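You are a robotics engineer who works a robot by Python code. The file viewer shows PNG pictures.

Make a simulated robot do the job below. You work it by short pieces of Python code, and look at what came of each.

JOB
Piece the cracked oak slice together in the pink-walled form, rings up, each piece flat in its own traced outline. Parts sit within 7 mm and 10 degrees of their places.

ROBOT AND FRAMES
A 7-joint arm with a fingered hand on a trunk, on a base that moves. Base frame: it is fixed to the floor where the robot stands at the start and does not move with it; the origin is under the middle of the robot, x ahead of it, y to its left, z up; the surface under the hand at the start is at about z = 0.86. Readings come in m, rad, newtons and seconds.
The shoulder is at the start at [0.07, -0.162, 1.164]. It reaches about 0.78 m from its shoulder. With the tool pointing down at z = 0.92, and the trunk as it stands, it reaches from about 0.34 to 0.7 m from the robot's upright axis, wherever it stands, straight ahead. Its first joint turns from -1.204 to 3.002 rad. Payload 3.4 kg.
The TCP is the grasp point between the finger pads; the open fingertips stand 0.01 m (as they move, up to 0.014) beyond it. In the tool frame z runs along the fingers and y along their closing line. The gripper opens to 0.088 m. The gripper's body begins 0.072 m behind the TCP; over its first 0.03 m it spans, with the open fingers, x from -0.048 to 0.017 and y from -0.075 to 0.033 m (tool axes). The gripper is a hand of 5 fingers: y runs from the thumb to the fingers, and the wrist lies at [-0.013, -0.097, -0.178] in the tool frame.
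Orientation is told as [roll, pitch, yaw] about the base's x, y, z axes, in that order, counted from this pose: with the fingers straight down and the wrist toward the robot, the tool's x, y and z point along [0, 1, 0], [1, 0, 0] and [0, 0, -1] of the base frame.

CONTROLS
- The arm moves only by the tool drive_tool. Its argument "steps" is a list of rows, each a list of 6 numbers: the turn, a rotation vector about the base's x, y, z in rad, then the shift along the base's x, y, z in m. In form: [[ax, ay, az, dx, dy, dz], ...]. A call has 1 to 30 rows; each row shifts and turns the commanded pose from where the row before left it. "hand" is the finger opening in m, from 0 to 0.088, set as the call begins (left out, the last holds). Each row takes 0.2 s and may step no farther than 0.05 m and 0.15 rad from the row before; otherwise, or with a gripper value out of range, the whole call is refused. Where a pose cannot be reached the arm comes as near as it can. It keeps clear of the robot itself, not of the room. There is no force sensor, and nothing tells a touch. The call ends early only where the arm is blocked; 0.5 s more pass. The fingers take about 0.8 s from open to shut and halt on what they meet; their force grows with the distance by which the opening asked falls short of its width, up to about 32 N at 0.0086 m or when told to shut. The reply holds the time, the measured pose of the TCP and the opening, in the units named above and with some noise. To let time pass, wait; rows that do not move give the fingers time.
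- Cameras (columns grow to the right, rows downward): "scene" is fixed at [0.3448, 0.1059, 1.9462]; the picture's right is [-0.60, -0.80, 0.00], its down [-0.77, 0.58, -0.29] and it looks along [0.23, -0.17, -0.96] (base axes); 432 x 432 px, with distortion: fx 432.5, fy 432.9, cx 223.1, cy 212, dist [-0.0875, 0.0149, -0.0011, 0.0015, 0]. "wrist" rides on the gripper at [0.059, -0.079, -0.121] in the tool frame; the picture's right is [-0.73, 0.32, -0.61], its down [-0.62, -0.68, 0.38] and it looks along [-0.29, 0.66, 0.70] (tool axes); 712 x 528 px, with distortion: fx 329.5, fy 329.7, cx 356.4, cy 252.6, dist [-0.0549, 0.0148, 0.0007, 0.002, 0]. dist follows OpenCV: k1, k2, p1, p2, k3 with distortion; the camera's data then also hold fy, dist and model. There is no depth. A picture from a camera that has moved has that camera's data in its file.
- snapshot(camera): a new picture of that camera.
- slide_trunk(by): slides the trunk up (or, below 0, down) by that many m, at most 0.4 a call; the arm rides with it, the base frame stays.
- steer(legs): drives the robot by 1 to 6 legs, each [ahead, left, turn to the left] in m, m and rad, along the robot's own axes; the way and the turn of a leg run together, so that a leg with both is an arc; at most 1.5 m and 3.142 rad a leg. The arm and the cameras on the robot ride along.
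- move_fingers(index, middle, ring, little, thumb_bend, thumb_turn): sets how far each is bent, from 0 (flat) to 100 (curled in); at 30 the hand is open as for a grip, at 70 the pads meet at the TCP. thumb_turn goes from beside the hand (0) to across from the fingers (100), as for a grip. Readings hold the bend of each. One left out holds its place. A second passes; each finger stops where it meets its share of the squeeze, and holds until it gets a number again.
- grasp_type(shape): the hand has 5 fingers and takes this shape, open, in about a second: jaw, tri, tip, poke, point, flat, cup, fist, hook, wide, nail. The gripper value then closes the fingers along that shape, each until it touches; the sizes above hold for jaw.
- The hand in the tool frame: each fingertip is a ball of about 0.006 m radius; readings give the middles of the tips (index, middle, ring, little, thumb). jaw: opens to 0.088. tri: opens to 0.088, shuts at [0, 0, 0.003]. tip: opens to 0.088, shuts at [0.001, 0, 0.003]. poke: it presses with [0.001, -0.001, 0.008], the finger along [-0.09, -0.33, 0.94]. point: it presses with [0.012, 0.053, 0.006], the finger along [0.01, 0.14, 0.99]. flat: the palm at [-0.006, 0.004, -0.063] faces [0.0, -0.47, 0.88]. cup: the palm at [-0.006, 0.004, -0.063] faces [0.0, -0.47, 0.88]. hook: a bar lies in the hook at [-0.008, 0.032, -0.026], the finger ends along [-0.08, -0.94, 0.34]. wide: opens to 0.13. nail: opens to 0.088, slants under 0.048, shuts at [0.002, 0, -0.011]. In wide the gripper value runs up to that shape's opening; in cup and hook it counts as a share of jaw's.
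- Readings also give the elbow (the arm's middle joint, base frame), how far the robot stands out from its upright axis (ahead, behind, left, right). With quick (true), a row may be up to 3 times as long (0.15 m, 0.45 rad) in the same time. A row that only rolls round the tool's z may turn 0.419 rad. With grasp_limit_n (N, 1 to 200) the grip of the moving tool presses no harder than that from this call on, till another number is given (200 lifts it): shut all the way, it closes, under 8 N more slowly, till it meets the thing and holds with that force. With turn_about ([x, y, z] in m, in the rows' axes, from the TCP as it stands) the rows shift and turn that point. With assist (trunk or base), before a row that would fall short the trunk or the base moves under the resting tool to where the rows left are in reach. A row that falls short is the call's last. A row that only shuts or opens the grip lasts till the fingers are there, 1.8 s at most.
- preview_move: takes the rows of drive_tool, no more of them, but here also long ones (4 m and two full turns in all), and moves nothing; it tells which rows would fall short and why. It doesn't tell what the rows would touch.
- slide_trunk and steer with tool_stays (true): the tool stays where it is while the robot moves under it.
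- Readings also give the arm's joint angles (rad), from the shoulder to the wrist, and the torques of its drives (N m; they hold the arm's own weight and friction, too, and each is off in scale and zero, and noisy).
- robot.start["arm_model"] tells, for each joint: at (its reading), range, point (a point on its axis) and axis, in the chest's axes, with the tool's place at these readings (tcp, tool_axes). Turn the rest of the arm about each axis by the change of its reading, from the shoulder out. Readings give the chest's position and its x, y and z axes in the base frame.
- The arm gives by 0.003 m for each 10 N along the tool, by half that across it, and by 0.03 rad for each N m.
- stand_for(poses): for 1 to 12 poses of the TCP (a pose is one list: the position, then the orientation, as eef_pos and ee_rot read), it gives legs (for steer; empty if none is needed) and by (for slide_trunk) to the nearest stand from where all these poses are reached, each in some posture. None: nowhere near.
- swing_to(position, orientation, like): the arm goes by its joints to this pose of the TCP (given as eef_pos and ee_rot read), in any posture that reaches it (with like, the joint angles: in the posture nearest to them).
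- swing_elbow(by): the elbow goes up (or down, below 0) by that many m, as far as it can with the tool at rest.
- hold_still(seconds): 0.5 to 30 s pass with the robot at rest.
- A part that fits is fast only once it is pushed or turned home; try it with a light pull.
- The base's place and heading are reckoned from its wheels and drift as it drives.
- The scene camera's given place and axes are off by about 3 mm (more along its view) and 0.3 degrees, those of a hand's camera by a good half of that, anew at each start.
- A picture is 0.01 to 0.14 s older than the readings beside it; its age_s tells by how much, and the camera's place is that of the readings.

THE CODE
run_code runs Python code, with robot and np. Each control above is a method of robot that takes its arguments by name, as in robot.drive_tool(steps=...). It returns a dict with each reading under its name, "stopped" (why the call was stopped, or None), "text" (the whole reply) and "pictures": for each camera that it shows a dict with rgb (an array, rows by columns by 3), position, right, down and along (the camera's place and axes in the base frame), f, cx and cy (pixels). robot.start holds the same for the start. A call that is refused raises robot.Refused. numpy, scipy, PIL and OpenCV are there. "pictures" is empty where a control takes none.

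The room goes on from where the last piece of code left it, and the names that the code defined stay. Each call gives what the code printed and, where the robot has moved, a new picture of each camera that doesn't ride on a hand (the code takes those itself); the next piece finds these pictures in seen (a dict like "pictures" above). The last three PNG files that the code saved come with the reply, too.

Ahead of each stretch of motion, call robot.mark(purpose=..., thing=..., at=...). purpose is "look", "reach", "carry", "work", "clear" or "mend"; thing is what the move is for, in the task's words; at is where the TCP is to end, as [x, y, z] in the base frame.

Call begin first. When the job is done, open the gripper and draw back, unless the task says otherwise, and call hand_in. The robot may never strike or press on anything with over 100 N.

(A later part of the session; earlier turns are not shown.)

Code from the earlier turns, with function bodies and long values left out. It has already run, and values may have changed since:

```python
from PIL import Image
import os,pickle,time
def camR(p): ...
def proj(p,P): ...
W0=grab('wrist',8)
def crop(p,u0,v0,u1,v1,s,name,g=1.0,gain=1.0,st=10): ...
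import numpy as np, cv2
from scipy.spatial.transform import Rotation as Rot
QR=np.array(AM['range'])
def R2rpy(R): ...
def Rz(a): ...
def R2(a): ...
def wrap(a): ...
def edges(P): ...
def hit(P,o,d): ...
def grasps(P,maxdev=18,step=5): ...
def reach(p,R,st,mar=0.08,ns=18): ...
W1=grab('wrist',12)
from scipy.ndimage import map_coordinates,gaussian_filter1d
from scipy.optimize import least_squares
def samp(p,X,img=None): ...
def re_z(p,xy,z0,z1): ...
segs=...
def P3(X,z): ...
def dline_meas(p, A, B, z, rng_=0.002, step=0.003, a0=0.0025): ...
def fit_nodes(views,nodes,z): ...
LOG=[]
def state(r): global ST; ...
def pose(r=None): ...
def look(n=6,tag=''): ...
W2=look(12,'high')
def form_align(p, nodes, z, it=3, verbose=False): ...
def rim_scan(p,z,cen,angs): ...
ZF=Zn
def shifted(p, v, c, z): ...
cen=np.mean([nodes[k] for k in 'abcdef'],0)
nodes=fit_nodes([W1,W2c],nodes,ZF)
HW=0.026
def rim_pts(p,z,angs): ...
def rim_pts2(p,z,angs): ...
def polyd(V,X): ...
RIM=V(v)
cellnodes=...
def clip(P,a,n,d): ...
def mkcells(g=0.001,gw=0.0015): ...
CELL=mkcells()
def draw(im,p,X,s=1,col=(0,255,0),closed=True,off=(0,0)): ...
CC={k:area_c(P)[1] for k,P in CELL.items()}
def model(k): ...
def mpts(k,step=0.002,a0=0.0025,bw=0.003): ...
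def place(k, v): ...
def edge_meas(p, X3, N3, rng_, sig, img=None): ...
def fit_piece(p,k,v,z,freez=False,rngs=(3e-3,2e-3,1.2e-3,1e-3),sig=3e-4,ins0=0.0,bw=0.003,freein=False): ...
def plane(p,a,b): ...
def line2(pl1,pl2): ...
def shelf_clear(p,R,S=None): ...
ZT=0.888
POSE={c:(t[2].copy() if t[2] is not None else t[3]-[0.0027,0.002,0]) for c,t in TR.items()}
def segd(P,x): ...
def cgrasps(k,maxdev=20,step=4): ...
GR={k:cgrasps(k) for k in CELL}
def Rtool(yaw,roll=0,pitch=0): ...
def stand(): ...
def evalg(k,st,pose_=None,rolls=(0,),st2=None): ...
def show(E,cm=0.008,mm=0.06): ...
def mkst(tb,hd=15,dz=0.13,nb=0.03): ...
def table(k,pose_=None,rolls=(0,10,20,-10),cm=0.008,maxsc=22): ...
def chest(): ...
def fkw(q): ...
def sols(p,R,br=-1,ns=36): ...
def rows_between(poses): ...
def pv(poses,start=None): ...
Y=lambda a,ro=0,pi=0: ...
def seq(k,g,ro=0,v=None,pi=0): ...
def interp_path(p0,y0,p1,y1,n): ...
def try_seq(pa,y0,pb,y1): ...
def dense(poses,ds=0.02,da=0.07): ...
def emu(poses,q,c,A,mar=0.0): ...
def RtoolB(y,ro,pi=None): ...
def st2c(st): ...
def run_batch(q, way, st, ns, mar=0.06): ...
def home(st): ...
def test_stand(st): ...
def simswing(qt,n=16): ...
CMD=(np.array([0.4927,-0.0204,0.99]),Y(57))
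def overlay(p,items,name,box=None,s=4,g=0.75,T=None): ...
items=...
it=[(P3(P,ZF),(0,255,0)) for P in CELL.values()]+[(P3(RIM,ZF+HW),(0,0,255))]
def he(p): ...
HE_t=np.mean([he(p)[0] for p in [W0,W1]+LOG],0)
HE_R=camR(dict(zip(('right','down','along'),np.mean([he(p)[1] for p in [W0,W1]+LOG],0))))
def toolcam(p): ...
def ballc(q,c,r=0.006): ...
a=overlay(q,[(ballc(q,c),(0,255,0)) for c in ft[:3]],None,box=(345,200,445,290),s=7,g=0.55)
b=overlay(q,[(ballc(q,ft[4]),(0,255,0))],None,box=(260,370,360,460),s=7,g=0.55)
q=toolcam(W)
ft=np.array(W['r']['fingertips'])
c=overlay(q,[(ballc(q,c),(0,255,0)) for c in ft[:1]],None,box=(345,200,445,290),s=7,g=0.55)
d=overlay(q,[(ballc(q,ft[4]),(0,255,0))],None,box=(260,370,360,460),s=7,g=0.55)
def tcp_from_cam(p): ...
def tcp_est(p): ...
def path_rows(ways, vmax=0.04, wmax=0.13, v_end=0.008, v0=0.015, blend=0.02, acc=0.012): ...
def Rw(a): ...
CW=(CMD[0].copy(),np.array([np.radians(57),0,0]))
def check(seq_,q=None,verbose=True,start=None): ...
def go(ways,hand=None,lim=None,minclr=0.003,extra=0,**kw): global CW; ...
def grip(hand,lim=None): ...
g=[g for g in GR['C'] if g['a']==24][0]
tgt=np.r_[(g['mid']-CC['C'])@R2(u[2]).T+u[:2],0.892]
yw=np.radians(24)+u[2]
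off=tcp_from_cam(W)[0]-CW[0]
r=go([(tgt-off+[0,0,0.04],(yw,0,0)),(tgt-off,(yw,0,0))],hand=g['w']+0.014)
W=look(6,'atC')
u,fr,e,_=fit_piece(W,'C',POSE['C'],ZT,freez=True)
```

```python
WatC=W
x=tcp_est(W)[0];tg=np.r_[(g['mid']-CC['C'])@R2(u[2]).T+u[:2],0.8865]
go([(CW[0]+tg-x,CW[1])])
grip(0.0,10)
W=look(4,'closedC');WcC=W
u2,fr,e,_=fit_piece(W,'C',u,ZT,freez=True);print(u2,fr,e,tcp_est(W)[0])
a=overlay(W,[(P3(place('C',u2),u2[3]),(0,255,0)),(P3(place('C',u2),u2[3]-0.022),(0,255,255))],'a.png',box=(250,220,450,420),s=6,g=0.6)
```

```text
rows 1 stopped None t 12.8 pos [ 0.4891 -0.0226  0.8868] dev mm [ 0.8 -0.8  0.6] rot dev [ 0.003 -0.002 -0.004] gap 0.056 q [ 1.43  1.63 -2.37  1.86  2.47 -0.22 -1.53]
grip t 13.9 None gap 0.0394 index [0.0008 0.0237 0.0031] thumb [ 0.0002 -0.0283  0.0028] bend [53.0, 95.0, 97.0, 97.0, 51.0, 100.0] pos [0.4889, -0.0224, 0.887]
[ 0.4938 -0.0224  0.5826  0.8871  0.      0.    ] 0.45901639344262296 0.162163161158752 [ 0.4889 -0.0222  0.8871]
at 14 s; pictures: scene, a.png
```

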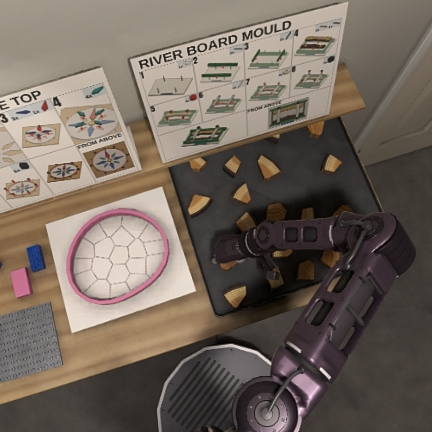

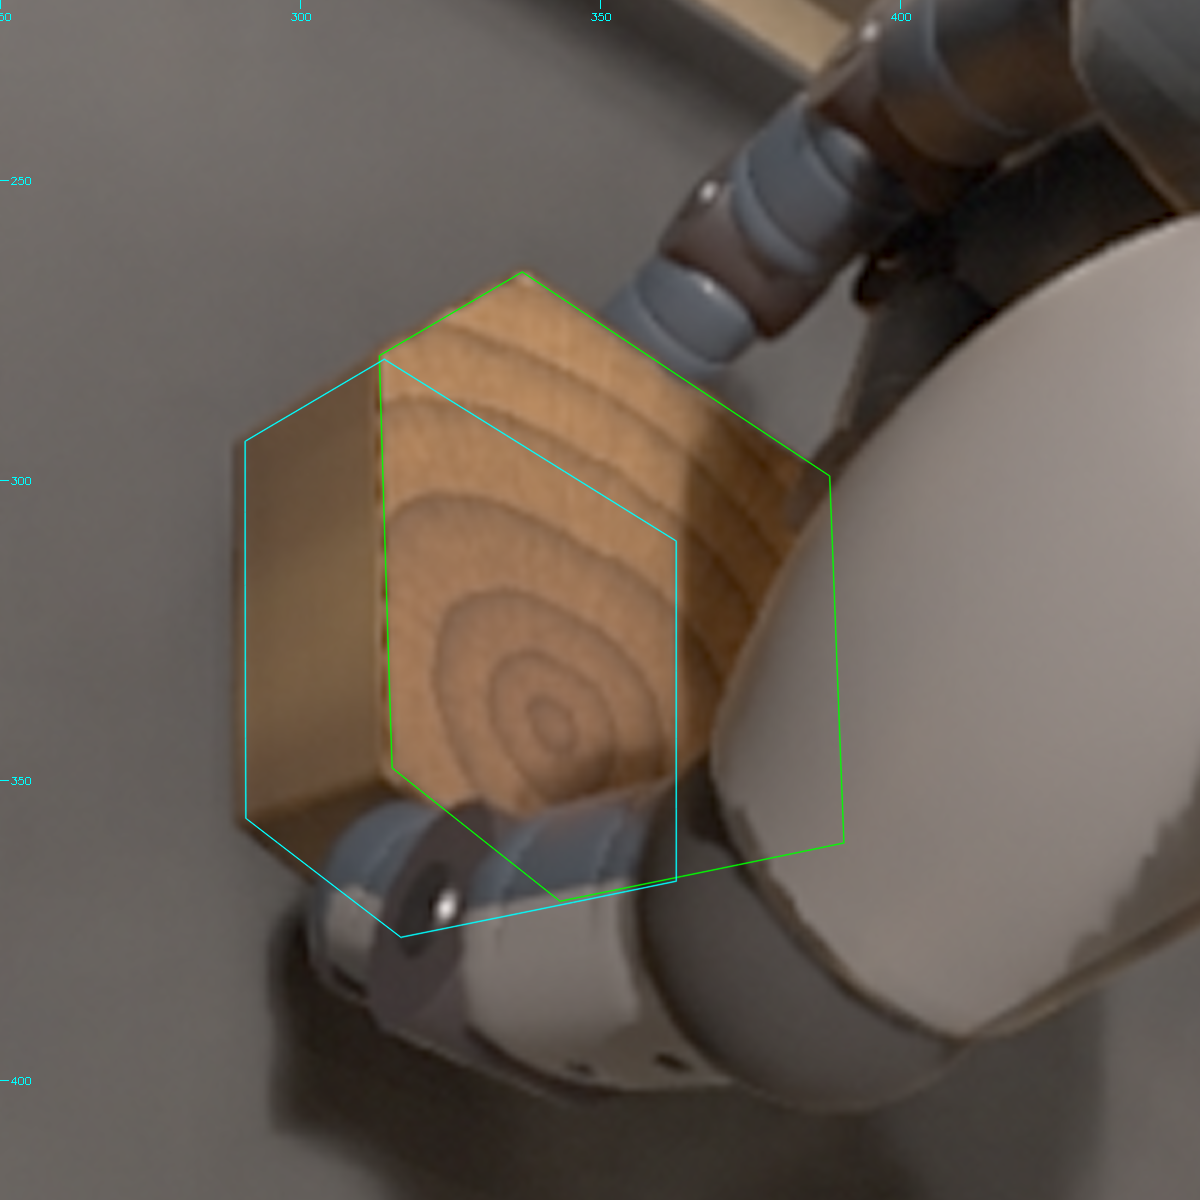

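```python
lib4=r'''
TH_=0.022
def solve_pose(c,D,X,N,w,R,t,R_pr,t_pr,sig_r,sig_t,fs=0.2,piv=None):
    # rays D from c; model points X (object frame), in-plane normals N; pose R,t; gaussian priors in the outer frame
    def f(v):
        Rr=Rot.from_rotvec(v[:3]).as_matrix()@R;tt=t+v[3:]
        o=Rr.T@(c-tt);dd=D@Rr;s=(X[:,2]-o[2])/dd[:,2];Yp=o[:2]+dd[:,:2]*s[:,None]
        e=((Yp-X[:,:2])*N).sum(1)*1e3
        a=np.sign(e)*fs*np.sqrt(np.log1p((e/fs)**2))*w
        dp=(tt-t_pr) if piv is None else (R_pr@(Rr.T@(piv-tt))+t_pr-piv)
        return np.r_[a,Rot.from_matrix(Rr@R_pr.T).as_rotvec()/sig_r,dp/sig_t],e
    r=least_squares(lambda v:f(v)[0],np.zeros(6),x_scale=[1e-2]*3+[1e-3]*3,method='lm')
    v=r.x;cov=np.linalg.pinv(r.jac.T@r.jac)
    return Rot.from_rotvec(v[:3]).as_matrix()@R,t+v[3:],f(v)[1],np.sqrt(np.diag(cov))
RES_=0.00025
def pgrid(k):
    P=CELL[k]-CC[k];lo=P.min(0)-0.003;hi=P.max(0)+0.003
    gx,gy=np.meshgrid(np.arange(lo[0],hi[0],RES_),np.arange(lo[1],hi[1],RES_),indexing='ij');G=np.stack([gx,gy],-1)
    return G,polyd(P,G.reshape(-1,2)).reshape(gx.shape)
def gb(a,s): return cv2.GaussianBlur(a.astype(np.float32),(0,0),s/RES_)
def texof(p,k,R,t,blur=0.0004):
    G,d=pgrid(k);v,ins=samp(p,P3(G,0)@R.T+t);v=np.clip(v,1,None)
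    wood=(v[...,0]-v[...,2])>0.2*(v[...,0]+0.01)
    wood=cv2.morphologyEx(wood.astype(np.uint8),cv2.MORPH_CLOSE,np.ones((3,3),np.uint8))
    wood=cv2.erode(wood,cv2.getStructuringElement(cv2.MORPH_ELLIPSE,(9,9)),borderValue=1)>0
    m=(wood&ins&(d<-0.0013)).astype(np.float32)
    y=np.log(0.5*v[...,0]+0.5*v[...,1]+3)
    return y,m,v
def bandp(y,m,s1):
    return (gb(y*m,s1)/np.maximum(gb(m,s1),1e-3)-gb(y*m,0.0016)/np.maximum(gb(m,0.0016),1e-3))*m
TEX={}
def tex_cons(p,k,R,t,s1):
    y0,m0=TEX[k];y,m,_=texof(p,k,R,t);m=m*m0;a=bandp(y0,m,s1);b=bandp(y,m,s1);G,_=pgrid(k)
    me=cv2.erode(m,np.ones((3,3),np.uint8))
    sw=0.0016
    Saa,Sbb,Sab=gb(a*a*me,sw),gb(b*b*me,sw),gb(a*b*me,sw);gain=np.sqrt(Saa/np.maximum(Sbb,1e-9));ncc=Sab/np.sqrt(np.maximum(Saa*Sbb,1e-14))
    ax,ay=np.gradient(a,RES_);bx,by=np.gradient(b,RES_);out=[];W_=gb(me,sw)
    Jxx,Jxy,Jyy=gb(ax*ax*me,sw),gb(ax*ay*me,sw),gb(ay*ay*me,sw)
    gx=gb(b*ax*me,sw)*gain-gb(a*bx*me,sw)*gain;gy=gb(b*ay*me,sw)*gain-gb(a*by*me,sw)*gain
    sl=(slice(4,None,10),slice(4,None,10));ok=(W_[sl]>0.5)&(me[sl]>0)&(ncc[sl]>0.3)&(gain[sl]>0.4)&(gain[sl]<2.5)
    J=np.stack([np.stack([Jxx[sl],Jxy[sl]],-1),np.stack([Jxy[sl],Jyy[sl]],-1)],-1)[ok];bb=-0.5*np.stack([gx[sl],gy[sl]],-1)[ok];X=G[sl][ok]
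    if len(X)==0: return np.zeros((0,3)),np.zeros((0,3)),np.zeros((0,2)),np.zeros(0),0
    ev,V=np.linalg.eigh(J);Xs=[];Ns=[];Ys=[];ws=[];ref=np.median(ev[:,1])
    for j in(0,1):
        n=V[:,:,j];d=np.clip((bb*n).sum(1)/ev[:,j],-2*s1,2*s1)
        w=np.sqrt(np.clip(ev[:,j]/ref,0,1.5))*np.clip(ncc[sl][ok],0,1)**2*(1 if j else 0.7)
        Xs.append(X);Ns.append(n);Ys.append(X+n*d[:,None]);ws.append(w)
    Yw=P3(np.concatenate(Ys),0)@R.T+t
    return Yw-p['position'],P3(np.concatenate(Xs),0),np.concatenate(Ns),np.concatenate(ws)*4,float(np.median(ncc[sl][ok]))
def edge_cons(p,k,R,t,rg,sig=2.5e-4):
    X,N,B,I=mpts(k);X,N=X[~B],N[~B];X3=P3(X,0)@R.T+t;N3=P3(N,0)@R.T;T3=np.cross(N3,R[:,2])
    of=np.arange(-rg-0.0012,rg+0.0012+1e-6,1e-4)
    v,ins=samp(p,X3[:,None,None]+N3[:,None,None]*of[None,None,:,None]+T3[:,None,None]*np.linspace(-8e-4,8e-4,5)[None,:,None,None]);v=v.mean(1)
    y=np.clip(v@[0.3,0.59,0.11],1,None);g=np.abs(gaussian_filter1d(y,sig/1e-4,axis=1,order=1));m=np.abs(of)<=rg
    j=np.argmax(np.where(m,g,-9),1);r=np.arange(len(j));den=g[r,j-1]-2*g[r,j]+g[r,j+1]
    dj=np.where(den<-1e-9,0.5*(g[r,j-1]-g[r,j+1])/np.minimum(den,-1e-9),0).clip(-1,1)
    inn=v[r,np.clip(j-11,0,None)];out=v[r,np.clip(j+11,0,len(of)-1)];sat=lambda c:(c[:,0]-c[:,2])/(c[:,0]+1)
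    rel=g[r,j]/y[r,j];d=of[j]+dj*1e-4
    ok=ins.all((1,2))&(sat(inn)>0.28)&(np.abs(of[j])<rg-1e-4)&(rel>0.015)
    w=np.clip(rel/0.04,0,1)*3
    return (X3+N3*d[:,None]-p['position'])[ok],P3(X,0)[ok],N[ok],w[ok]
def track(p,k,R,t,sig_r=(0.1,0.1,1),sig_t=(0.05,0.05,0.005),coarse=True,edges_=True):
    R_pr,t_pr=R.copy(),t.copy()
    for s1,rg in ([(0.001,0.002)]*4 if coarse else [])+[(0.0007,0.0015)]*2+[(0.00045,0.001)]*4:
        D,X,N,w,ncc=tex_cons(p,k,R,t,s1);nt=len(w)
        if edges_:
            e_=edge_cons(p,k,R,t,rg);D,X,N,w=[np.concatenate([a,b]) for a,b in zip((D,X,N,w),e_)]
        R,t,e,sd=solve_pose(p['position'],D,X,N,w,R,t,R_pr,t_pr,np.array(sig_r),np.array(sig_t),fs=s1*500)
    return R,t,dict(ncc=round(ncc,2),nt=nt//2,ne=len(w)-nt,et=round(float(np.median(np.abs(e[nt//2:nt]))),3),ee=round(float(np.median(np.abs(e[nt:]))),3) if len(w)>nt else None,sd=(sd*1e3).round(2))
def learn(p,k,u):
    y,m,v=texof(p,k,Rz(u[2]),np.r_[u[:2],u[3]]);TEX[k]=(y,m)
def prism(k,R,t,th=TH_):
    P=CELL[k]-CC[k];return [(P3(P,0)@R.T+t,(0,255,0)),(P3(P,-th)@R.T+t,(0,255,255))]
def rv(R): return np.degrees(Rot.from_matrix(R).as_rotvec()).round(2)
def tilt(R): return np.degrees(R[:2,2]).round(2)
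def yawof(R): return np.arctan2(R[1,0]-R[0,1],R[0,0]+R[1,1])
'''
exec(lib4)
Wh=[p for p in LOG if p['tag']=='preC'][0]
uh,fr,e,_=fit_piece(Wh,'C',POSE['C'],ZT,freez=True);print(uh);learn(Wh,'C',uh)
t0=time.time()
for p in(Wh,WatC,WcC):
  for ed in(True,False):
    R,t,info=track(p,'C',Rz(uh[2]),np.r_[uh[:2],uh[3]],edges_=ed);print(p['tag'],t,yawof(R),tilt(R),info)
print(time.time()-t0)
overlay(WcC,prism('C',R,t),'a.png',box=(270,240,420,400),s=8,g=0.6)
```

```text
[ 0.4926 -0.0237  0.5896  0.888   0.      0.    ]
preC [ 0.4927 -0.0236  0.8877] 0.590987837697942 [ 0.02 -0.04] {'ncc': 1.0, 'nt': 248, 'ne': 61, 'et': 0.01, 'ee': 0.119, 'sd': array([5.82, 5.55, 3.07, 0.18, 0.06, 0.4 ])}
preC [ 0.4926 -0.0237  0.888 ] 0.5896283658162746 [0. 0.] {'ncc': 1.0, 'nt': 248, 'ne': 0, 'et': 0.0, 'ee': None, 'sd': array([6.37, 6.3 , 3.88, 0.21, 0.07, 0.46])}
atC [ 0.4928 -0.0229  0.8888] 0.5873678021317169 [0.13 0.06] {'ncc': 0.98, 'nt': 215, 'ne': 40, 'et': 0.027, 'ee': 0.133, 'sd': array([5.81, 4.79, 4.7 , 0.33, 0.14, 0.45])}
atC [ 0.4926 -0.023   0.889 ] 0.5853927514945094 [0.06 0.21] {'ncc': 0.98, 'nt': 215, 'ne': 0, 'et': 0.025, 'ee': None, 'sd': array([6.77, 5.63, 5.96, 0.41, 0.16, 0.54])}
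closedC [ 0.4925 -0.0234  0.889 ] 0.582720316512062 [ 0.24 -0.1 ] {'ncc': 0.98, 'nt': 171, 'ne': 31, 'et': 0.032, 'ee': 0.121, 'sd': array([8.85, 6.1 , 6.39, 0.46, 0.23, 0.64])}
closedC [ 0.4924 -0.0234  0.8892] 0.5812959953235655 [0.16 0.01] {'ncc': 0.98, 'nt': 169, 'ne': 0, 'et': 0.03, 'ee': None, 'sd': array([10.85,  7.2 ,  7.94,  0.63,  0.28,  0.82])}
5.43111777305603
at 14 s; pictures: a.png
```

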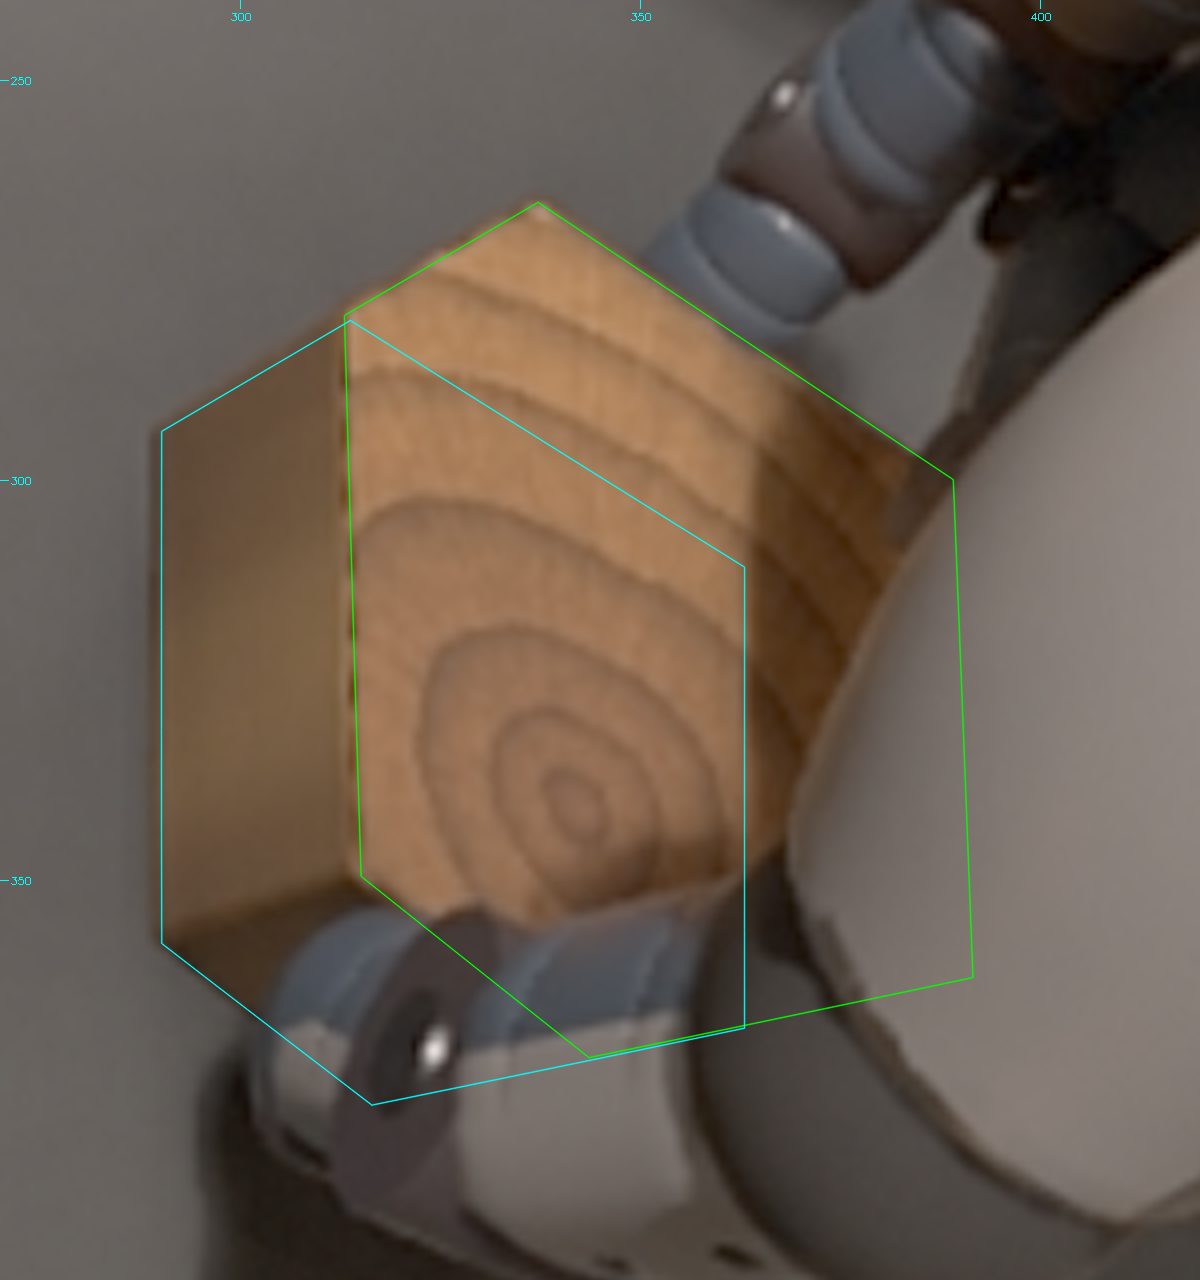

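```python
lib5=r'''
def incam(p,R,t):
    # picture with its camera given in the frame of an object whose pose is R,t
    q=dict(p);q['position']=R.T@(p['position']-t);q['right'],q['down'],q['along']=camR(p)@R;return q
def offs(P,d):
    P,T,Nn,L=edges(P);Np=np.roll(Nn,1,0);return P+d*(Nn+Np)/(1+(Nn*Np).sum(1))[:,None]
def rim_cons(q,rg):
    Xs=[];Ns=[];Ys=[];ws=[]
    for P,sg in((RIM,1),(offs(RIM,0.008),-1)):
        P,T,Nn,L=edges(P);X=np.concatenate([P[i]+T[i]*np.linspace(0.003,L[i]-0.003,7)[:,None] for i in range(len(P))]);N=np.repeat(Nn,7,0)*sg;Tt=np.repeat(T,7,0)
        of=np.arange(-rg-0.002,rg+0.002+1e-6,1e-4)
        v,ins=samp(q,P3(X[:,None,None]+N[:,None,None]*of[None,None,:,None]+Tt[:,None,None]*np.linspace(-1.2e-3,1.2e-3,5)[None,:,None,None],ZF+HW));v=v.mean(1)
        y=np.clip(v@[0.3,0.59,0.11],1,None);g=np.abs(gaussian_filter1d(y,3,axis=1,order=1));m=np.abs(of)<=rg
        j=np.argmax(np.where(m,g,-9),1);r=np.arange(len(j));den=g[r,j-1]-2*g[r,j]+g[r,j+1]
        dj=np.where(den<-1e-9,0.5*(g[r,j-1]-g[r,j+1])/np.minimum(den,-1e-9),0).clip(-1,1)
        c=v[r,j+18];rel=g[r,j]/y[r,j]
        ok=ins.all((1,2))&(c[:,0]>1.4*c[:,1])&(c[:,2]>1.08*c[:,1])&(c[:,0]>45)&(np.abs(of[j])<rg-1e-4)&(rel>0.008)
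        Xs.append(X[ok]);Ns.append(N[ok]);Ys.append((X+N*(of[j]+dj*1e-4)[:,None])[ok]);ws.append(np.clip(rel/0.02,0,1)[ok])
    return P3(np.concatenate(Ys),ZF+HW),P3(np.concatenate(Xs),ZF+HW),np.concatenate(Ns),np.concatenate(ws)
PLACED={}
def seg_cells(s): return [k for k,v in cellnodes.items() if s[0] in v and s[1] in v]
def line_cons(q,rg):
    Xs=[];Ns=[];Ys=[]
    for s in segs:
        if any(k in PLACED for k in seg_cells(s)): continue
        A,B=nodes[s[0]],nodes[s[1]];T=(B-A)/np.linalg.norm(B-A)
        for y in dline_meas(q,A,B,ZF,rng_=rg): Ys.append(y);Xs.append(A);Ns.append([T[1],-T[0]])
    if not Ys: return np.zeros((0,3)),np.zeros((0,3)),np.zeros((0,2)),np.zeros(0)
    return P3(Ys,ZF),P3(Xs,ZF),np.array(Ns),np.ones(len(Ys))
FORM=[np.eye(3),np.zeros(3)]   # form frame -> base frame
def track_form(p,R=None,t=None,rgs=(3e-3,3e-3,1.5e-3,1e-3),sig_r=(0.003,0.003,0.01),sig_t=(0.004,0.004,0.001),userim=True):
    R=FORM[0].copy() if R is None else R;t=FORM[1].copy() if t is None else t;R_pr,t_pr=R.copy(),t.copy()
    for rg in rgs:
        q=incam(p,R,t);a=line_cons(q,rg);b=rim_cons(q,rg)
        Yp,X,N,w=[np.concatenate([x,y]) for x,y in zip(a,b)];nl=len(a[3]);w=w*np.r_[np.full(nl,5.),np.full(len(w)-nl,2.5 if userim else 0)]
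        R,t,e,sd=solve_pose(p['position'],Yp@R.T+t-p['position'],X,N,w,R,t,R_pr,t_pr,np.array(sig_r),np.array(sig_t),fs=max(0.2,rg*200),piv=p['position'])
    c=np.r_[cen,ZF]
    return R,t,dict(nl=nl,nr=len(w)-nl,el=round(float(np.median(np.abs(e[:nl]))),3) if nl else None,er=round(float(np.median(np.abs(e[nl:]))),3) if len(w)>nl else None,shift=((R@c+t-c)*1e3).round(2),rot=rv(R))
def form_items(R,t,ks=None):
    return [(P3(CELL[k],ZF)@R.T+t,(255,0,0)) for k in (ks or CELL)]+[(P3(RIM,ZF+HW)@R.T+t,(0,0,255))]
def R2a(R):
    r=R2rpy(R);return np.array([r[2],r[0],r[1]])
def inhand(p,R,t):
    x,Rt=tcp_from_cam(p);return Rt.T@R,Rt.T@(t-x)
def outhand(p,H):
    x,Rt=tcp_from_cam(p);return Rt@H[0],Rt@H[1]+x
def goal_tool(k,H,h,F=None,dxy=(0,0)):
    # tool pose that puts piece k flat, its bottom h over the form's floor
    F=F or FORM;Rp=F[0];tp=F[0]@np.r_[CC[k]+dxy,ZF+TH_+h]+F[1];Rt=Rp@H[0].T;return tp-Rt@H[1],Rt
'''
exec(lib5)
for p in (W1,W2,Wh): print(track_form(p)[2])
R,t,info=track(WcC,'C',Rz(uh[2]),np.r_[uh[:2],uh[3]],sig_r=(0.005,0.005,1));H=inhand(WcC,R,t);print(H[1],t)
pg,Rg=goal_tool('C',H,0.010);ag=R2a(Rg);print(pg,ag)
ways=[(CW[0]+[0,0,0.06],CW[1]),(np.r_[pg[:2],0.947],ag),(pg,ag)]
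check(path_rows([CW]+ways))
robot.mark(purpose='carry',thing='centre piece of the oak slice',at=[float(x) for x in pg-[0,0,0.01]])
go(ways)
W=look(6,'hoverC')
Rf,tf,fi=track_form(W);print(fi)
R,t,info=track(W,'C',*outhand(W,H));print(info);H2=inhand(W,R,t);print('slip',(H2[1]-H[1])*1e3,rv(H2[0]@H[0].T))
print('piece vs cell mm',(Rf.T@(t-tf)-np.r_[CC['C'],ZF+TH_])*1e3,rv(Rf.T@R))
overlay(W,prism('C',R,t)+form_items(Rf,tf),'a.png',box=(100,80,520,500),s=3,g=0.7)
```

```text
{'nl': 327, 'nr': 186, 'el': 0.034, 'er': 0.138, 'shift': array([-0.03,  0.03,  0.13]), 'rot': array([-0.01,  0.03, -0.  ])}
{'nl': 339, 'nr': 247, 'el': 0.047, 'er': 0.16, 'shift': array([ 0.76,  0.97, -0.36]), 'rot': array([ 0.04, -0.05, -0.1 ])}
{'nl': 223, 'nr': 136, 'el': 0.103, 'er': 0.464, 'shift': array([1.87, 0.05, 0.71]), 'rot': array([0.09, 0.12, 0.06])}
[-0.0039  0.0009 -0.0017] [ 0.4926 -0.0234  0.889 ]
[0.6623 0.1899 0.9083] [ 0.4279  0.0011 -0.0025]
emu err 0.0000 shelf 0.086 minmargin [1.59 0.83 0.3  0.45 0.57 0.63 1.64] q_end [ 1.13  0.95 -1.71  1.76  0.55 -0.74  1.13] maxdq 0.28
rows 12 stopped None t 17.6 pos [0.6646 0.1887 0.9082] dev mm [ 2.3 -1.2 -0.1] rot dev [ 0.001  0.002 -0.002] gap 0.0381 q [ 1.07  0.96 -1.63  1.76  0.56 -0.76  1.09]
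{'nl': 171, 'nr': 124, 'el': 0.037, 'er': 0.329, 'shift': array([1.35, 0.22, 0.16]), 'rot': array([0.2 , 0.05, 0.01])}
{'ncc': 0.96, 'nt': 183, 'ne': 27, 'et': 0.027, 'ee': 0.287, 'sd': array([6.85, 5.52, 5.83, 0.41, 0.11, 0.5 ])}
slip [0.0044 0.3313 0.1379] [ 0.35  1.13 -0.18]
piece vs cell mm [ 0.2022 -1.2377  8.3831] [0.99 0.86 0.22]
at 18 s; pictures: scene, a.png
```

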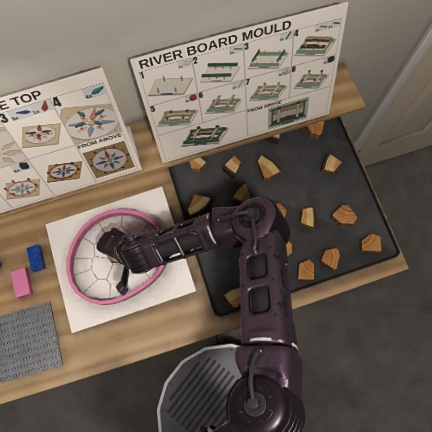

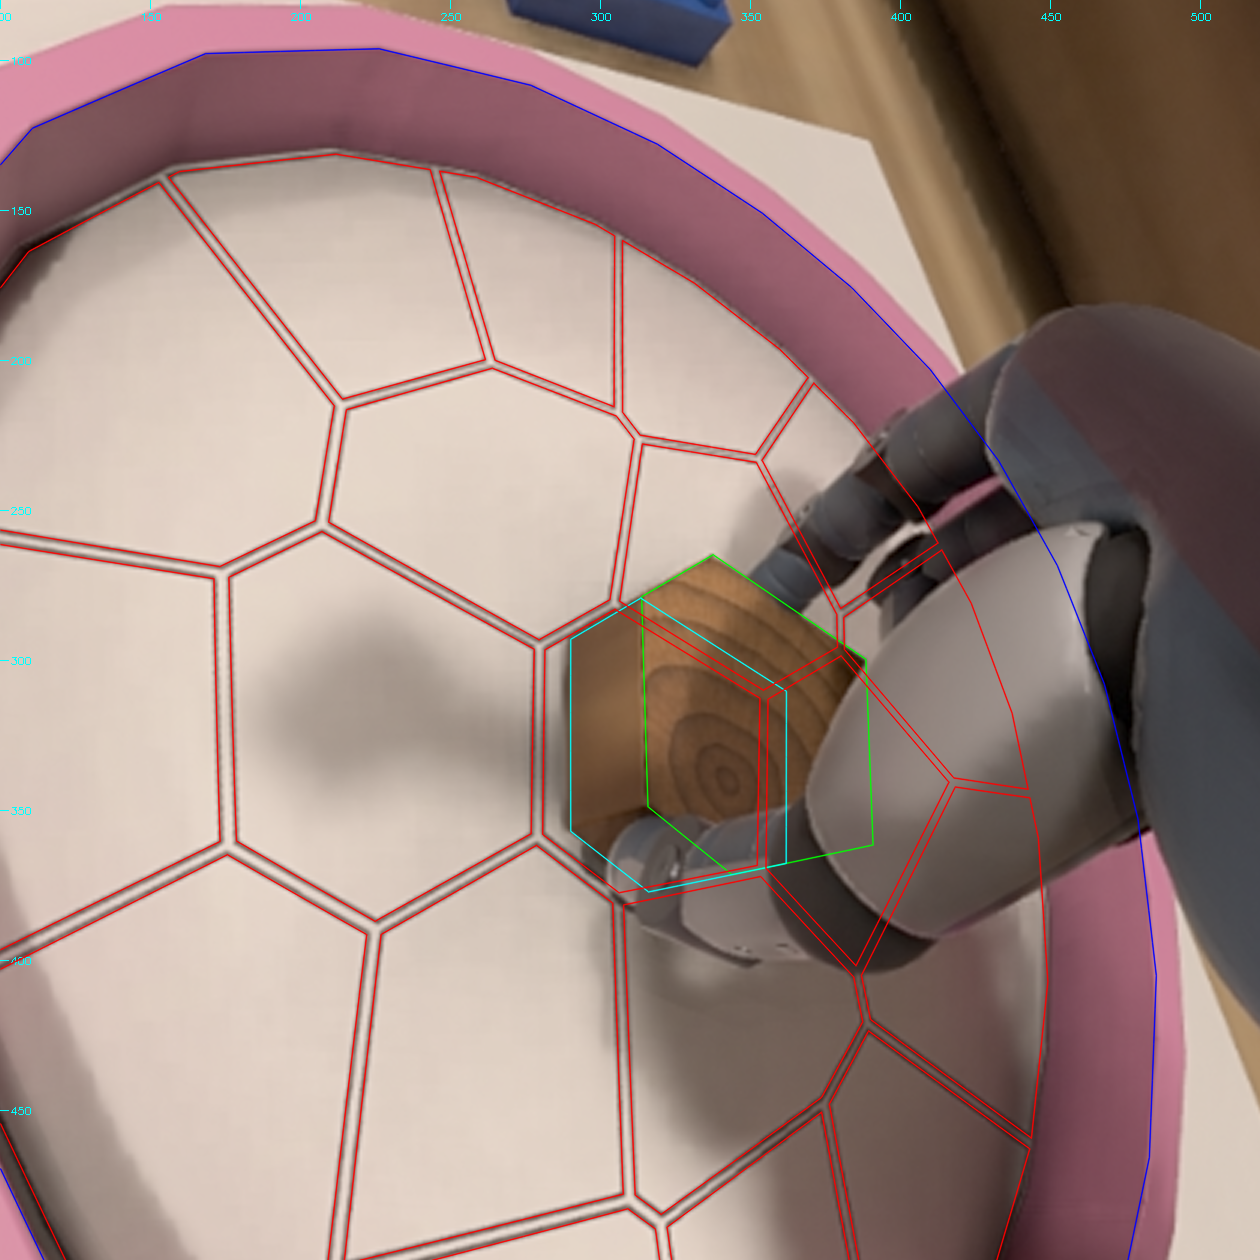

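```python
def corr(k,R,t,Rf,tf,h,p,dxy=(0,0),level=1.0):
    # new command so that the held piece comes over its outline with its bottom h above the floor
    x,Rt=tcp_from_cam(p);dR=Rf@R.T
    w=Rot.from_matrix(dR).as_rotvec();w[:2]*=level;dR=Rot.from_rotvec(w).as_matrix()
    mid=t-R[:,2]*TH_/2;goal=Rf@np.r_[CC[k]+dxy,ZF+TH_/2+h]+tf
    xn=goal+dR@(x-mid);a=R2a(dR@Rw(CW[1]));a[0]=CW[1][0]+wrap(a[0]-CW[1][0])
    return CW[0]+xn-x,a
def measure(k,H,tag,n=6,**kw):
    p=look(n,tag);Rf,tf,fi=track_form(p);R,t,info=track(p,k,*outhand(p,H),**kw);H2=inhand(p,R,t)
    p['F']=(Rf,tf);p['placed']=list(PLACED)
    print(' form',fi);print(' piece',info,'slip',((H2[1]-H[1])*1e3).round(2),rv(H2[0]@H[0].T))
    print(' piece vs cell mm',((Rf.T@(t-tf)-np.r_[CC[k],ZF+TH_])*1e3).round(2),'deg',rv(Rf.T@R))
    return p,R,t,Rf,tf,H2
W['F']=(Rf,tf);W['placed']=[]
go([corr('C',R,t,Rf,tf,0.0,W)])
W,R,t,Rf,tf,H3=measure('C',H2,'downC')
overlay(W,prism('C',R,t)+form_items(Rf,tf),'a.png',box=(250,230,430,410),s=7,g=0.7)
crop(W,250,230,430,410,7,'b.png',g=0.7,st=50)
```

```text
rows 2 stopped None t 18.5 pos [0.6615 0.1905 0.902 ] dev mm [-0.6 -0.7  2.2] rot dev [-0.001  0.003  0.004] gap 0.0381 q [ 1.05  0.94 -1.62  1.76  0.52 -0.78  1.1 ]
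 form {'nl': 161, 'nr': 123, 'el': 0.041, 'er': 0.248, 'shift': array([0.62, 1.34, 1.15]), 'rot': array([0.12, 0.03, 0.01])}
 piece {'ncc': 0.96, 'nt': 178, 'ne': 30, 'et': 0.029, 'ee': 0.35, 'sd': array([7.29, 5.76, 6.01, 0.44, 0.12, 0.52])} slip [ 0.06  0.04 -0.41] [ 0.07  0.09 -0.06]
 piece vs cell mm [-0.52  0.47  1.8 ] deg [-0.06  0.24  0.26]
at 19 s; pictures: scene, a.png, b.png
```

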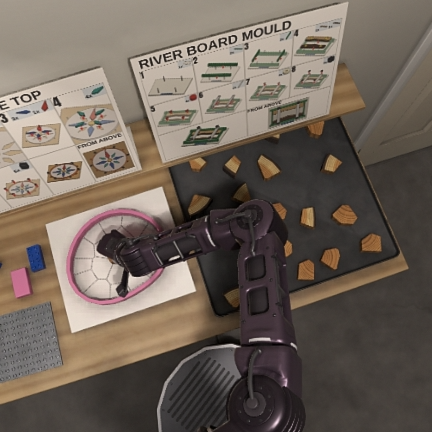

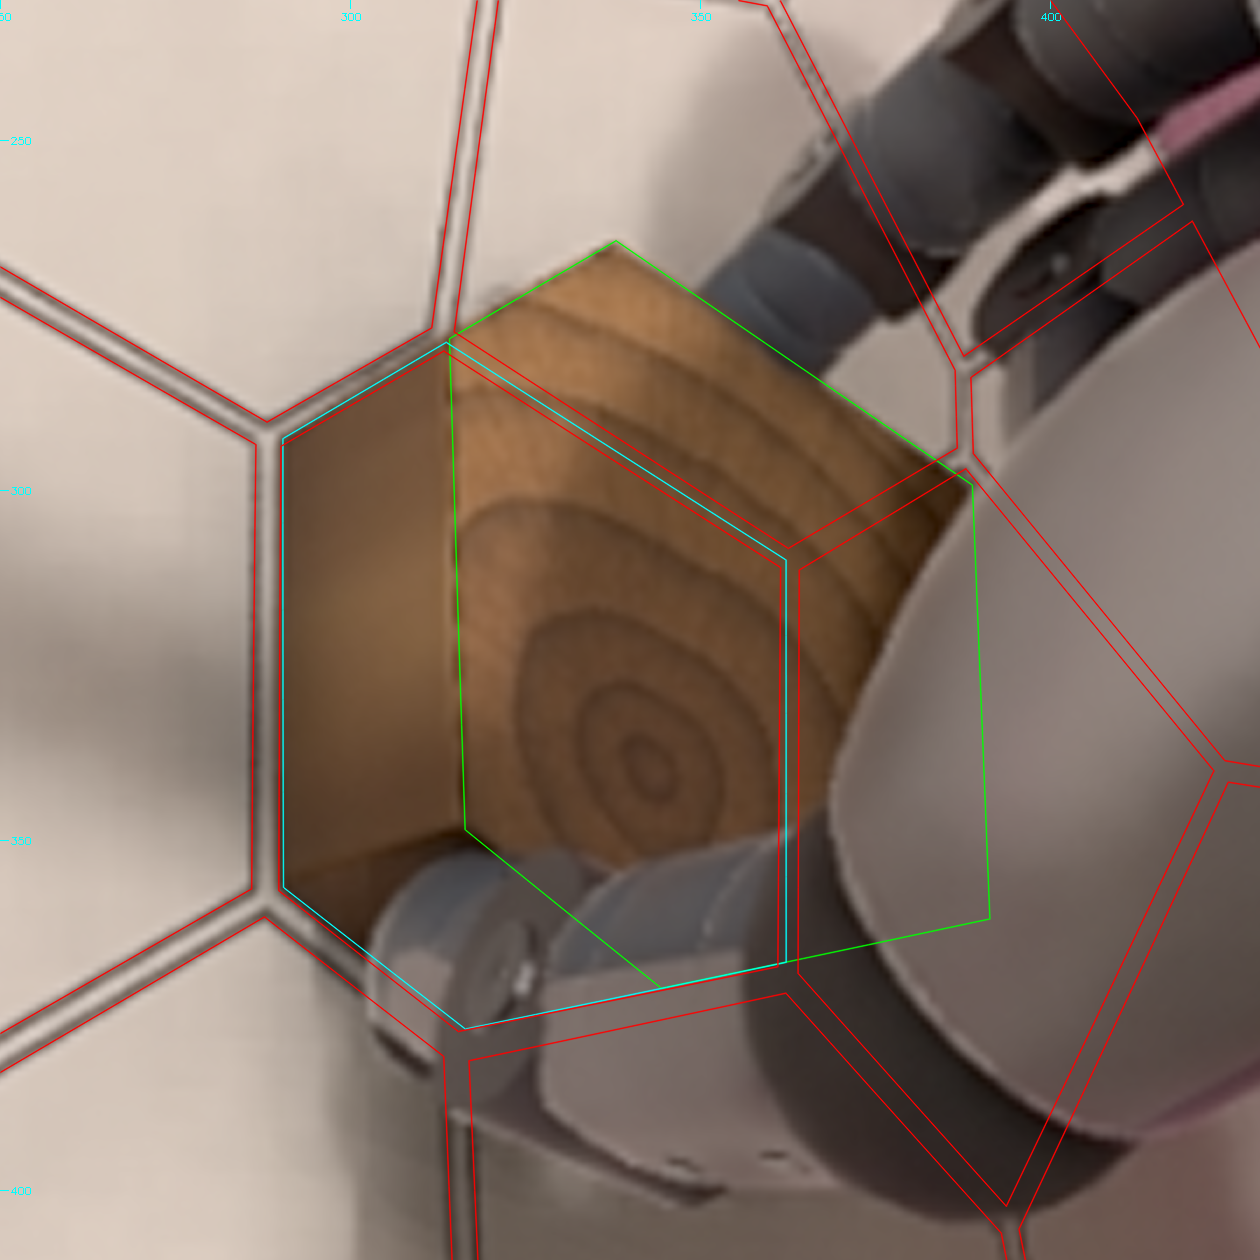

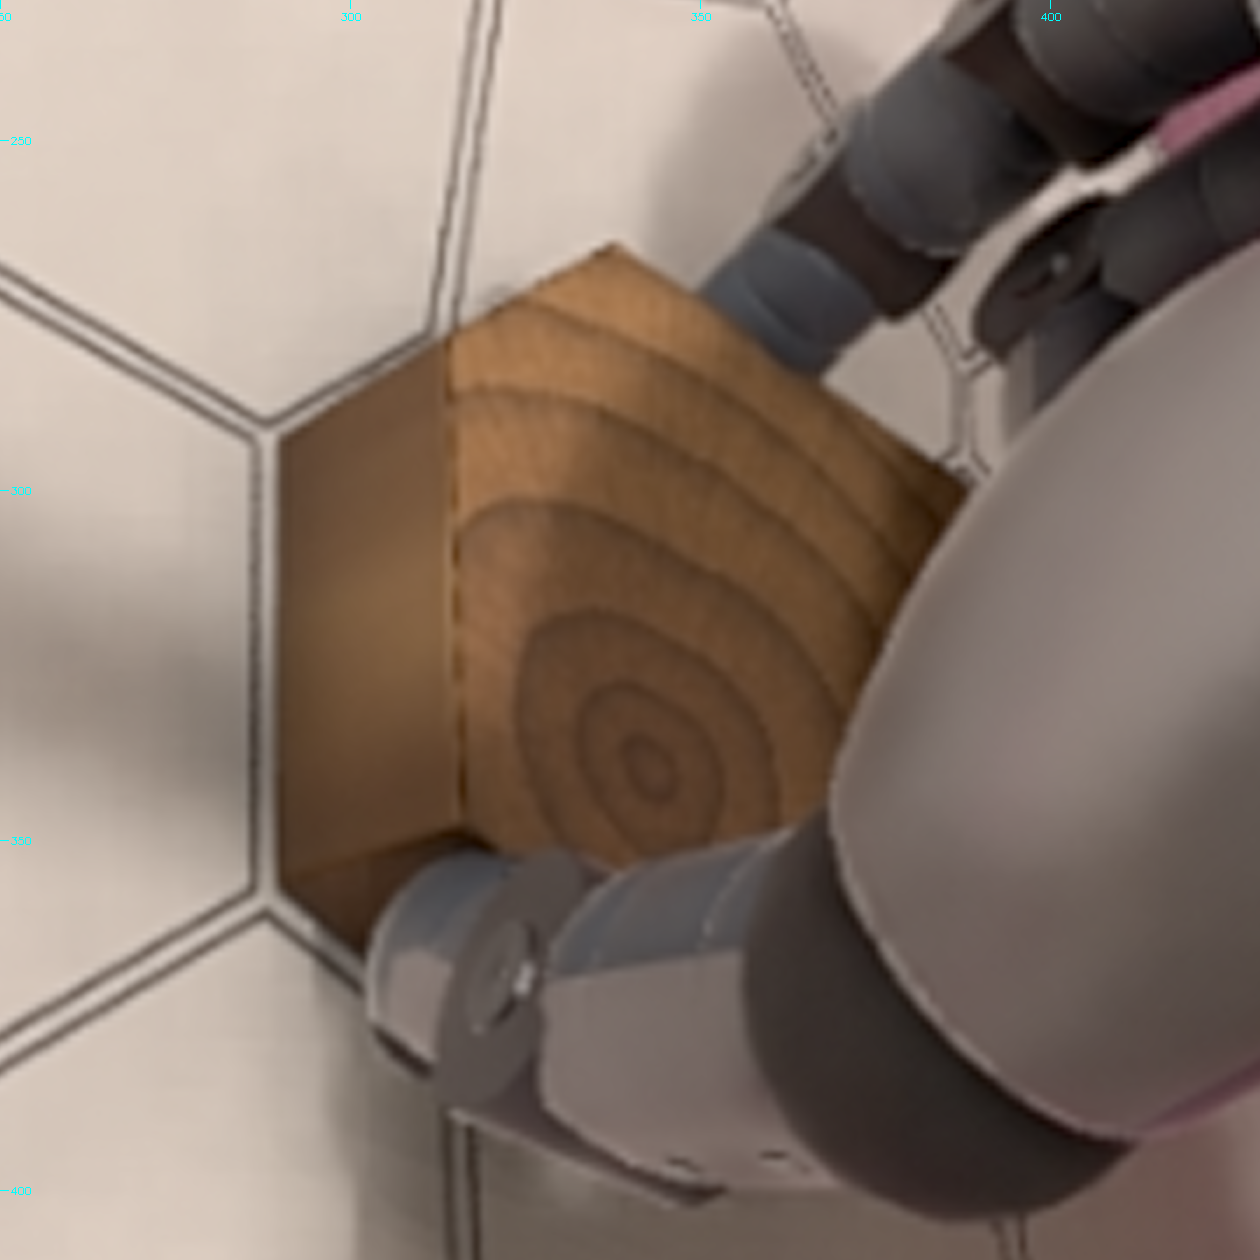

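```python
robot.mark(purpose='clear',thing='centre piece of the oak slice',at=[float(x) for x in CW[0]+[0,0,0.05]])
grip(0.056)
W=look(6,'openC');Rf,tf,fi=track_form(W);W['F']=(Rf,tf);W['placed']=[];print(fi)
R,t,info=track(W,'C',*outhand(W,H3),sig_r=(0.005,0.005,1));print(info)
print((Rf.T@(t-tf)-np.r_[CC['C'],ZF+TH_])*1e3,rv(Rf.T@R),tcp_est(W)[0]-CW[0])
WopenC=W
# refine rim height, thickness and corners
views=[]
for p in [W1]+[p for p in LOG if p['tag'] in('high','preC','hoverC','openC')]:
    Rf_,tf_,fi=track_form(p,userim=False);views.append(incam(p,Rf_,tf_));print(fi)
def refine_rim(views):
    global RIM,HW
    wt=0.008
    for it in range(3):
        obs=[]
        for q in views:
            Yp,X,N,w=rim_cons(q,2e-3 if it==0 else 1.2e-3);outer=polyd(RIM,X[:,:2])>0.004
            obs.append((np.tile(q['position'],(len(w),1)),Yp-q['position'],outer,w))
        c,D,outer,w=[np.concatenate(a) for a in zip(*obs)]
        def f(v):
            Yp=c[:,:2]+D[:,:2]*((ZF+v[0]-c[:,2:3])/D[:,2:3]);return np.r_[(polyd(v[3:].reshape(-1,2),Yp)-outer*v[1]-(~outer)*v[2])*1e3*w,(v[3:]-RIM.ravel())*100,(v[1]+v[2]-0.008)*1e6]
        r=least_squares(f,np.r_[HW,0.008,0,RIM.ravel()],loss='cauchy',f_scale=0.25,x_scale=1e-3)
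        print(r.x[:3],np.median(np.abs(r.fun[:len(w)])),len(w),(np.linalg.norm(r.x[3:].reshape(-1,2)-RIM,axis=1)*1e3).round(1));HW=r.x[0];RIM=r.x[3:].reshape(-1,2)
RIM0=RIM.copy();refine_rim(views)
q=views[-1]
overlay(q,[(P3(RIM,ZF+HW),(0,0,255)),(P3(offs(RIM,0.008),ZF+HW),(0,0,255)),(P3(RIM,ZF),(0,255,0))],'a.png',box=(0,40,520,528),s=2.5,g=0.7)
```

```text
grip t 19.9 None gap 0.0576 index [0.001  0.0344 0.0041] thumb [ 0.0005 -0.0348  0.0033] bend [44.0, 93.0, 97.0, 97.0, 44.0, 99.0] pos [0.6623, 0.19, 0.9003]
{'nl': 157, 'nr': 121, 'el': 0.043, 'er': 0.25, 'shift': array([ 0.78, -0.75,  0.79]), 'rot': array([0.1 , 0.02, 0.02])}
{'ncc': 0.97, 'nt': 177, 'ne': 33, 'et': 0.027, 'ee': 0.306, 'sd': array([4.11, 3.62, 4.97, 0.29, 0.1 , 0.34])}
[-0.8077 -0.085   1.8395] [-0.17  0.23 -0.2 ] [ 0.0002 -0.0017  0.0001]
{'nl': 328, 'nr': 172, 'el': 0.034, 'er': 0.14, 'shift': array([ 0.  , -0.  , -0.02]), 'rot': array([-0.03,  0.04, -0.01])}
{'nl': 339, 'nr': 243, 'el': 0.046, 'er': 0.165, 'shift': array([ 0.77,  0.97, -0.37]), 'rot': array([ 0.05, -0.04, -0.1 ])}
{'nl': 222, 'nr': 134, 'el': 0.095, 'er': 0.508, 'shift': array([2.09, 0.26, 0.51]), 'rot': array([0.09, 0.1 , 0.05])}
{'nl': 173, 'nr': 112, 'el': 0.025, 'er': 0.495, 'shift': array([1.44, 0.21, 0.04]), 'rot': array([ 0.12,  0.08, -0.01])}
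{'nl': 158, 'nr': 108, 'el': 0.019, 'er': 0.474, 'shift': array([ 0.88, -0.77,  0.65]), 'rot': array([ 0.02,  0.06, -0.02])}
[ 0.0265  0.0084 -0.0004] 0.10395577113005275 997 [0.3 0.2 0.8 0.3 0.6 0.4 0.4 0.6 0.6 0.5 0.4 1.  0.5 2.3 2.8 6.5 2.  2.3 6.1 6.5 0.9 2.  1.3 0.9]
[ 0.0267  0.0084 -0.0004] 0.11246062723634082 1048 [0.1 0.2 0.2 0.6 0.1 0.1 0.1 0.  0.1 0.1 0.  0.6 1.3 2.3 0.4 0.6 0.4 0.3 0.8 0.9 0.5 1.6 1.2 0.3]
[ 0.0267  0.0084 -0.0004] 0.10719626736279803 1044 [0.2 0.4 0.1 0.5 0.  0.1 0.  0.1 0.  0.  0.1 0.3 1.1 1.9 0.4 0.2 0.1 0.  0.2 0.7 0.2 0.9 0.7 0.2]
at 20 s; pictures: scene, a.png
```

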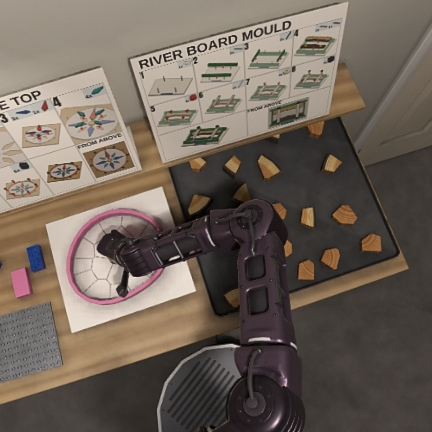

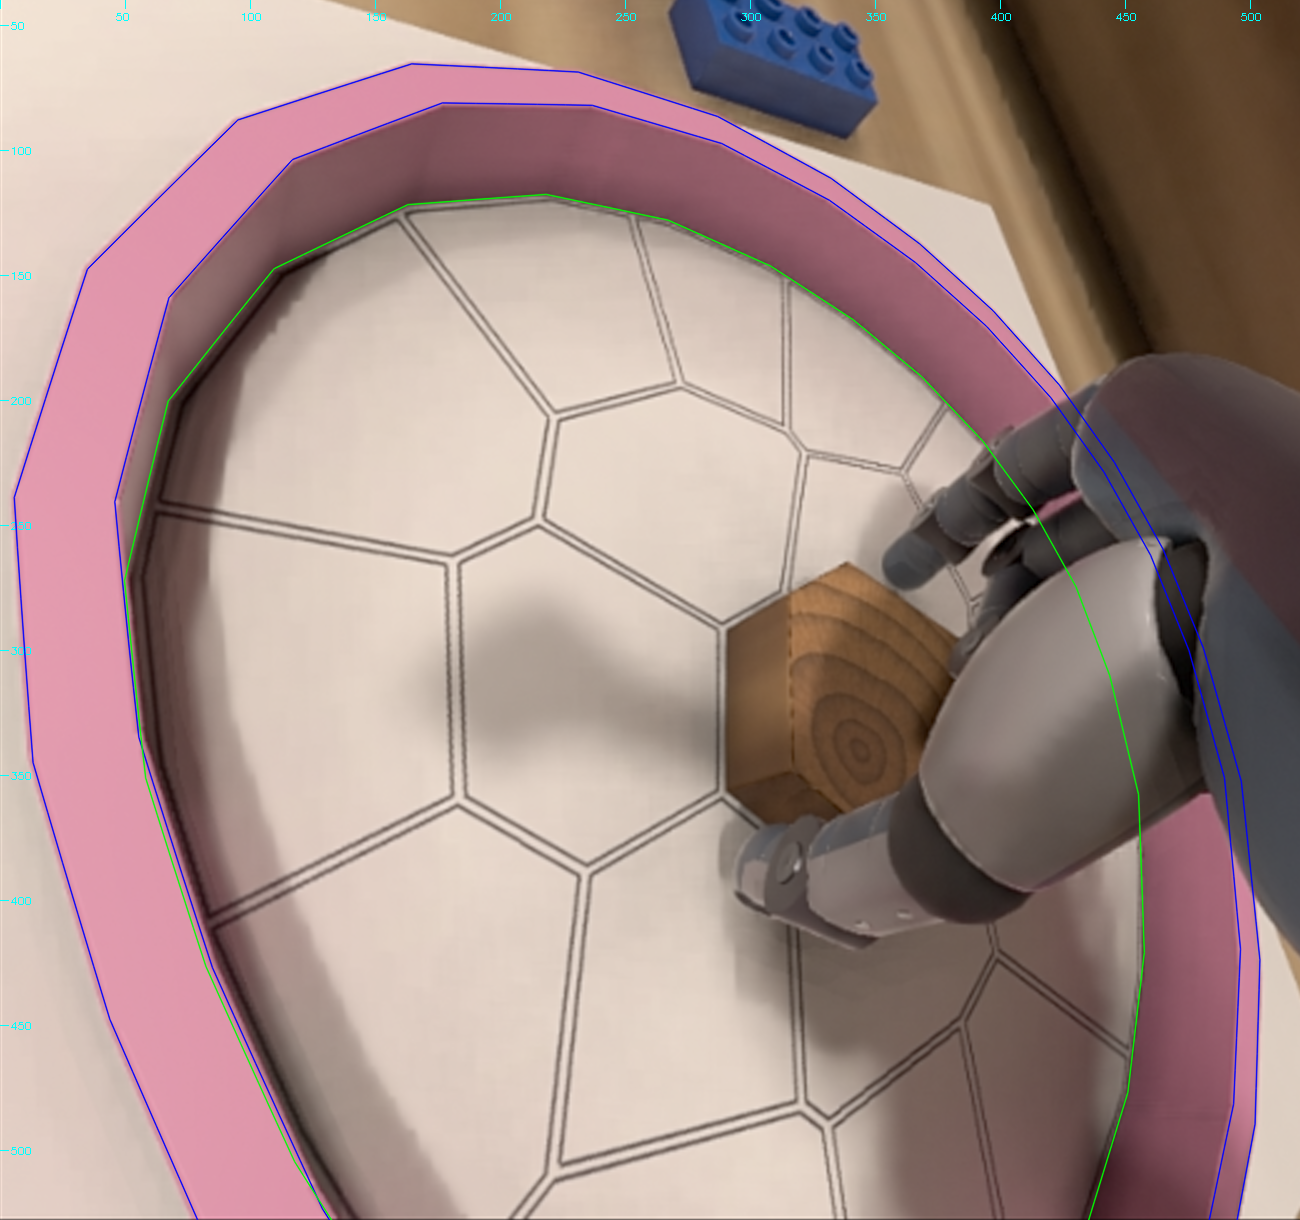

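```python
TH_=0.0238
PLACED['C']=(Rf.T@R,Rf.T@(t-tf))
P,T,Nn,L=edges(RIM);q=views[-1];of=np.arange(-0.004,0.002,0.0001)
for qq in(views[-1],views[1]):
  row=[]
  for i in range(24):
    X=P[i]+T[i]*np.linspace(0.3,0.7,12)[:,None,None]*L[i]+Nn[i]*of[None,:,None];v,ins=samp(qq,P3(X,ZF))
    y=v.mean((0,2));d2=gaussian_filter1d(y,3,order=2);m=(of>-0.003)&(of<-0.0007);row.append(round(of[np.argmax(np.where(m,d2,-9))]*1e3,1) if ins.all() else None)
  print([None if r is None else float(r) for r in row])
lib5=lib5.replace("for P,sg in((RIM,1),(offs(RIM,0.008),-1)):","for P,sg in((offs(RIM,-0.0004),1),(offs(RIM,0.0084),-1)):").replace("PLACED={}","").replace("FORM=[np.eye(3),np.zeros(3)]","")
lib4=lib4.replace("TH_=0.022","TH_=0.0238").replace("TEX={}","")
exec(lib4);exec(lib5)
FORM=[np.eye(3),np.array([0.001,0.0,0.0004])]
print(track_form(WopenC)[2])
```

```text
[-2.0, -1.4, -1.7, -1.7, -1.6, -1.6, -1.6, -1.6, -0.7, -0.7, -1.5, -1.3, None, None, None, None, None, -1.6, -1.7, -1.1, -1.5, -1.1, -2.8, -1.0]
[-2.2, -1.0, -2.0, -2.1, -1.6, -1.7, -1.6, -1.3, -1.4, -1.2, -1.1, -0.7, -1.7, -1.5, -1.8, -1.7, -1.6, -1.9, -2.0, -2.1, -2.4, -2.0, -1.7, -1.9]
{'nl': 158, 'nr': 179, 'el': 0.021, 'er': 0.122, 'shift': array([ 0.88, -0.77,  0.65]), 'rot': array([ 0.02,  0.04, -0.03])}
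at 20 s; pictures: none, as the robot has not moved
```

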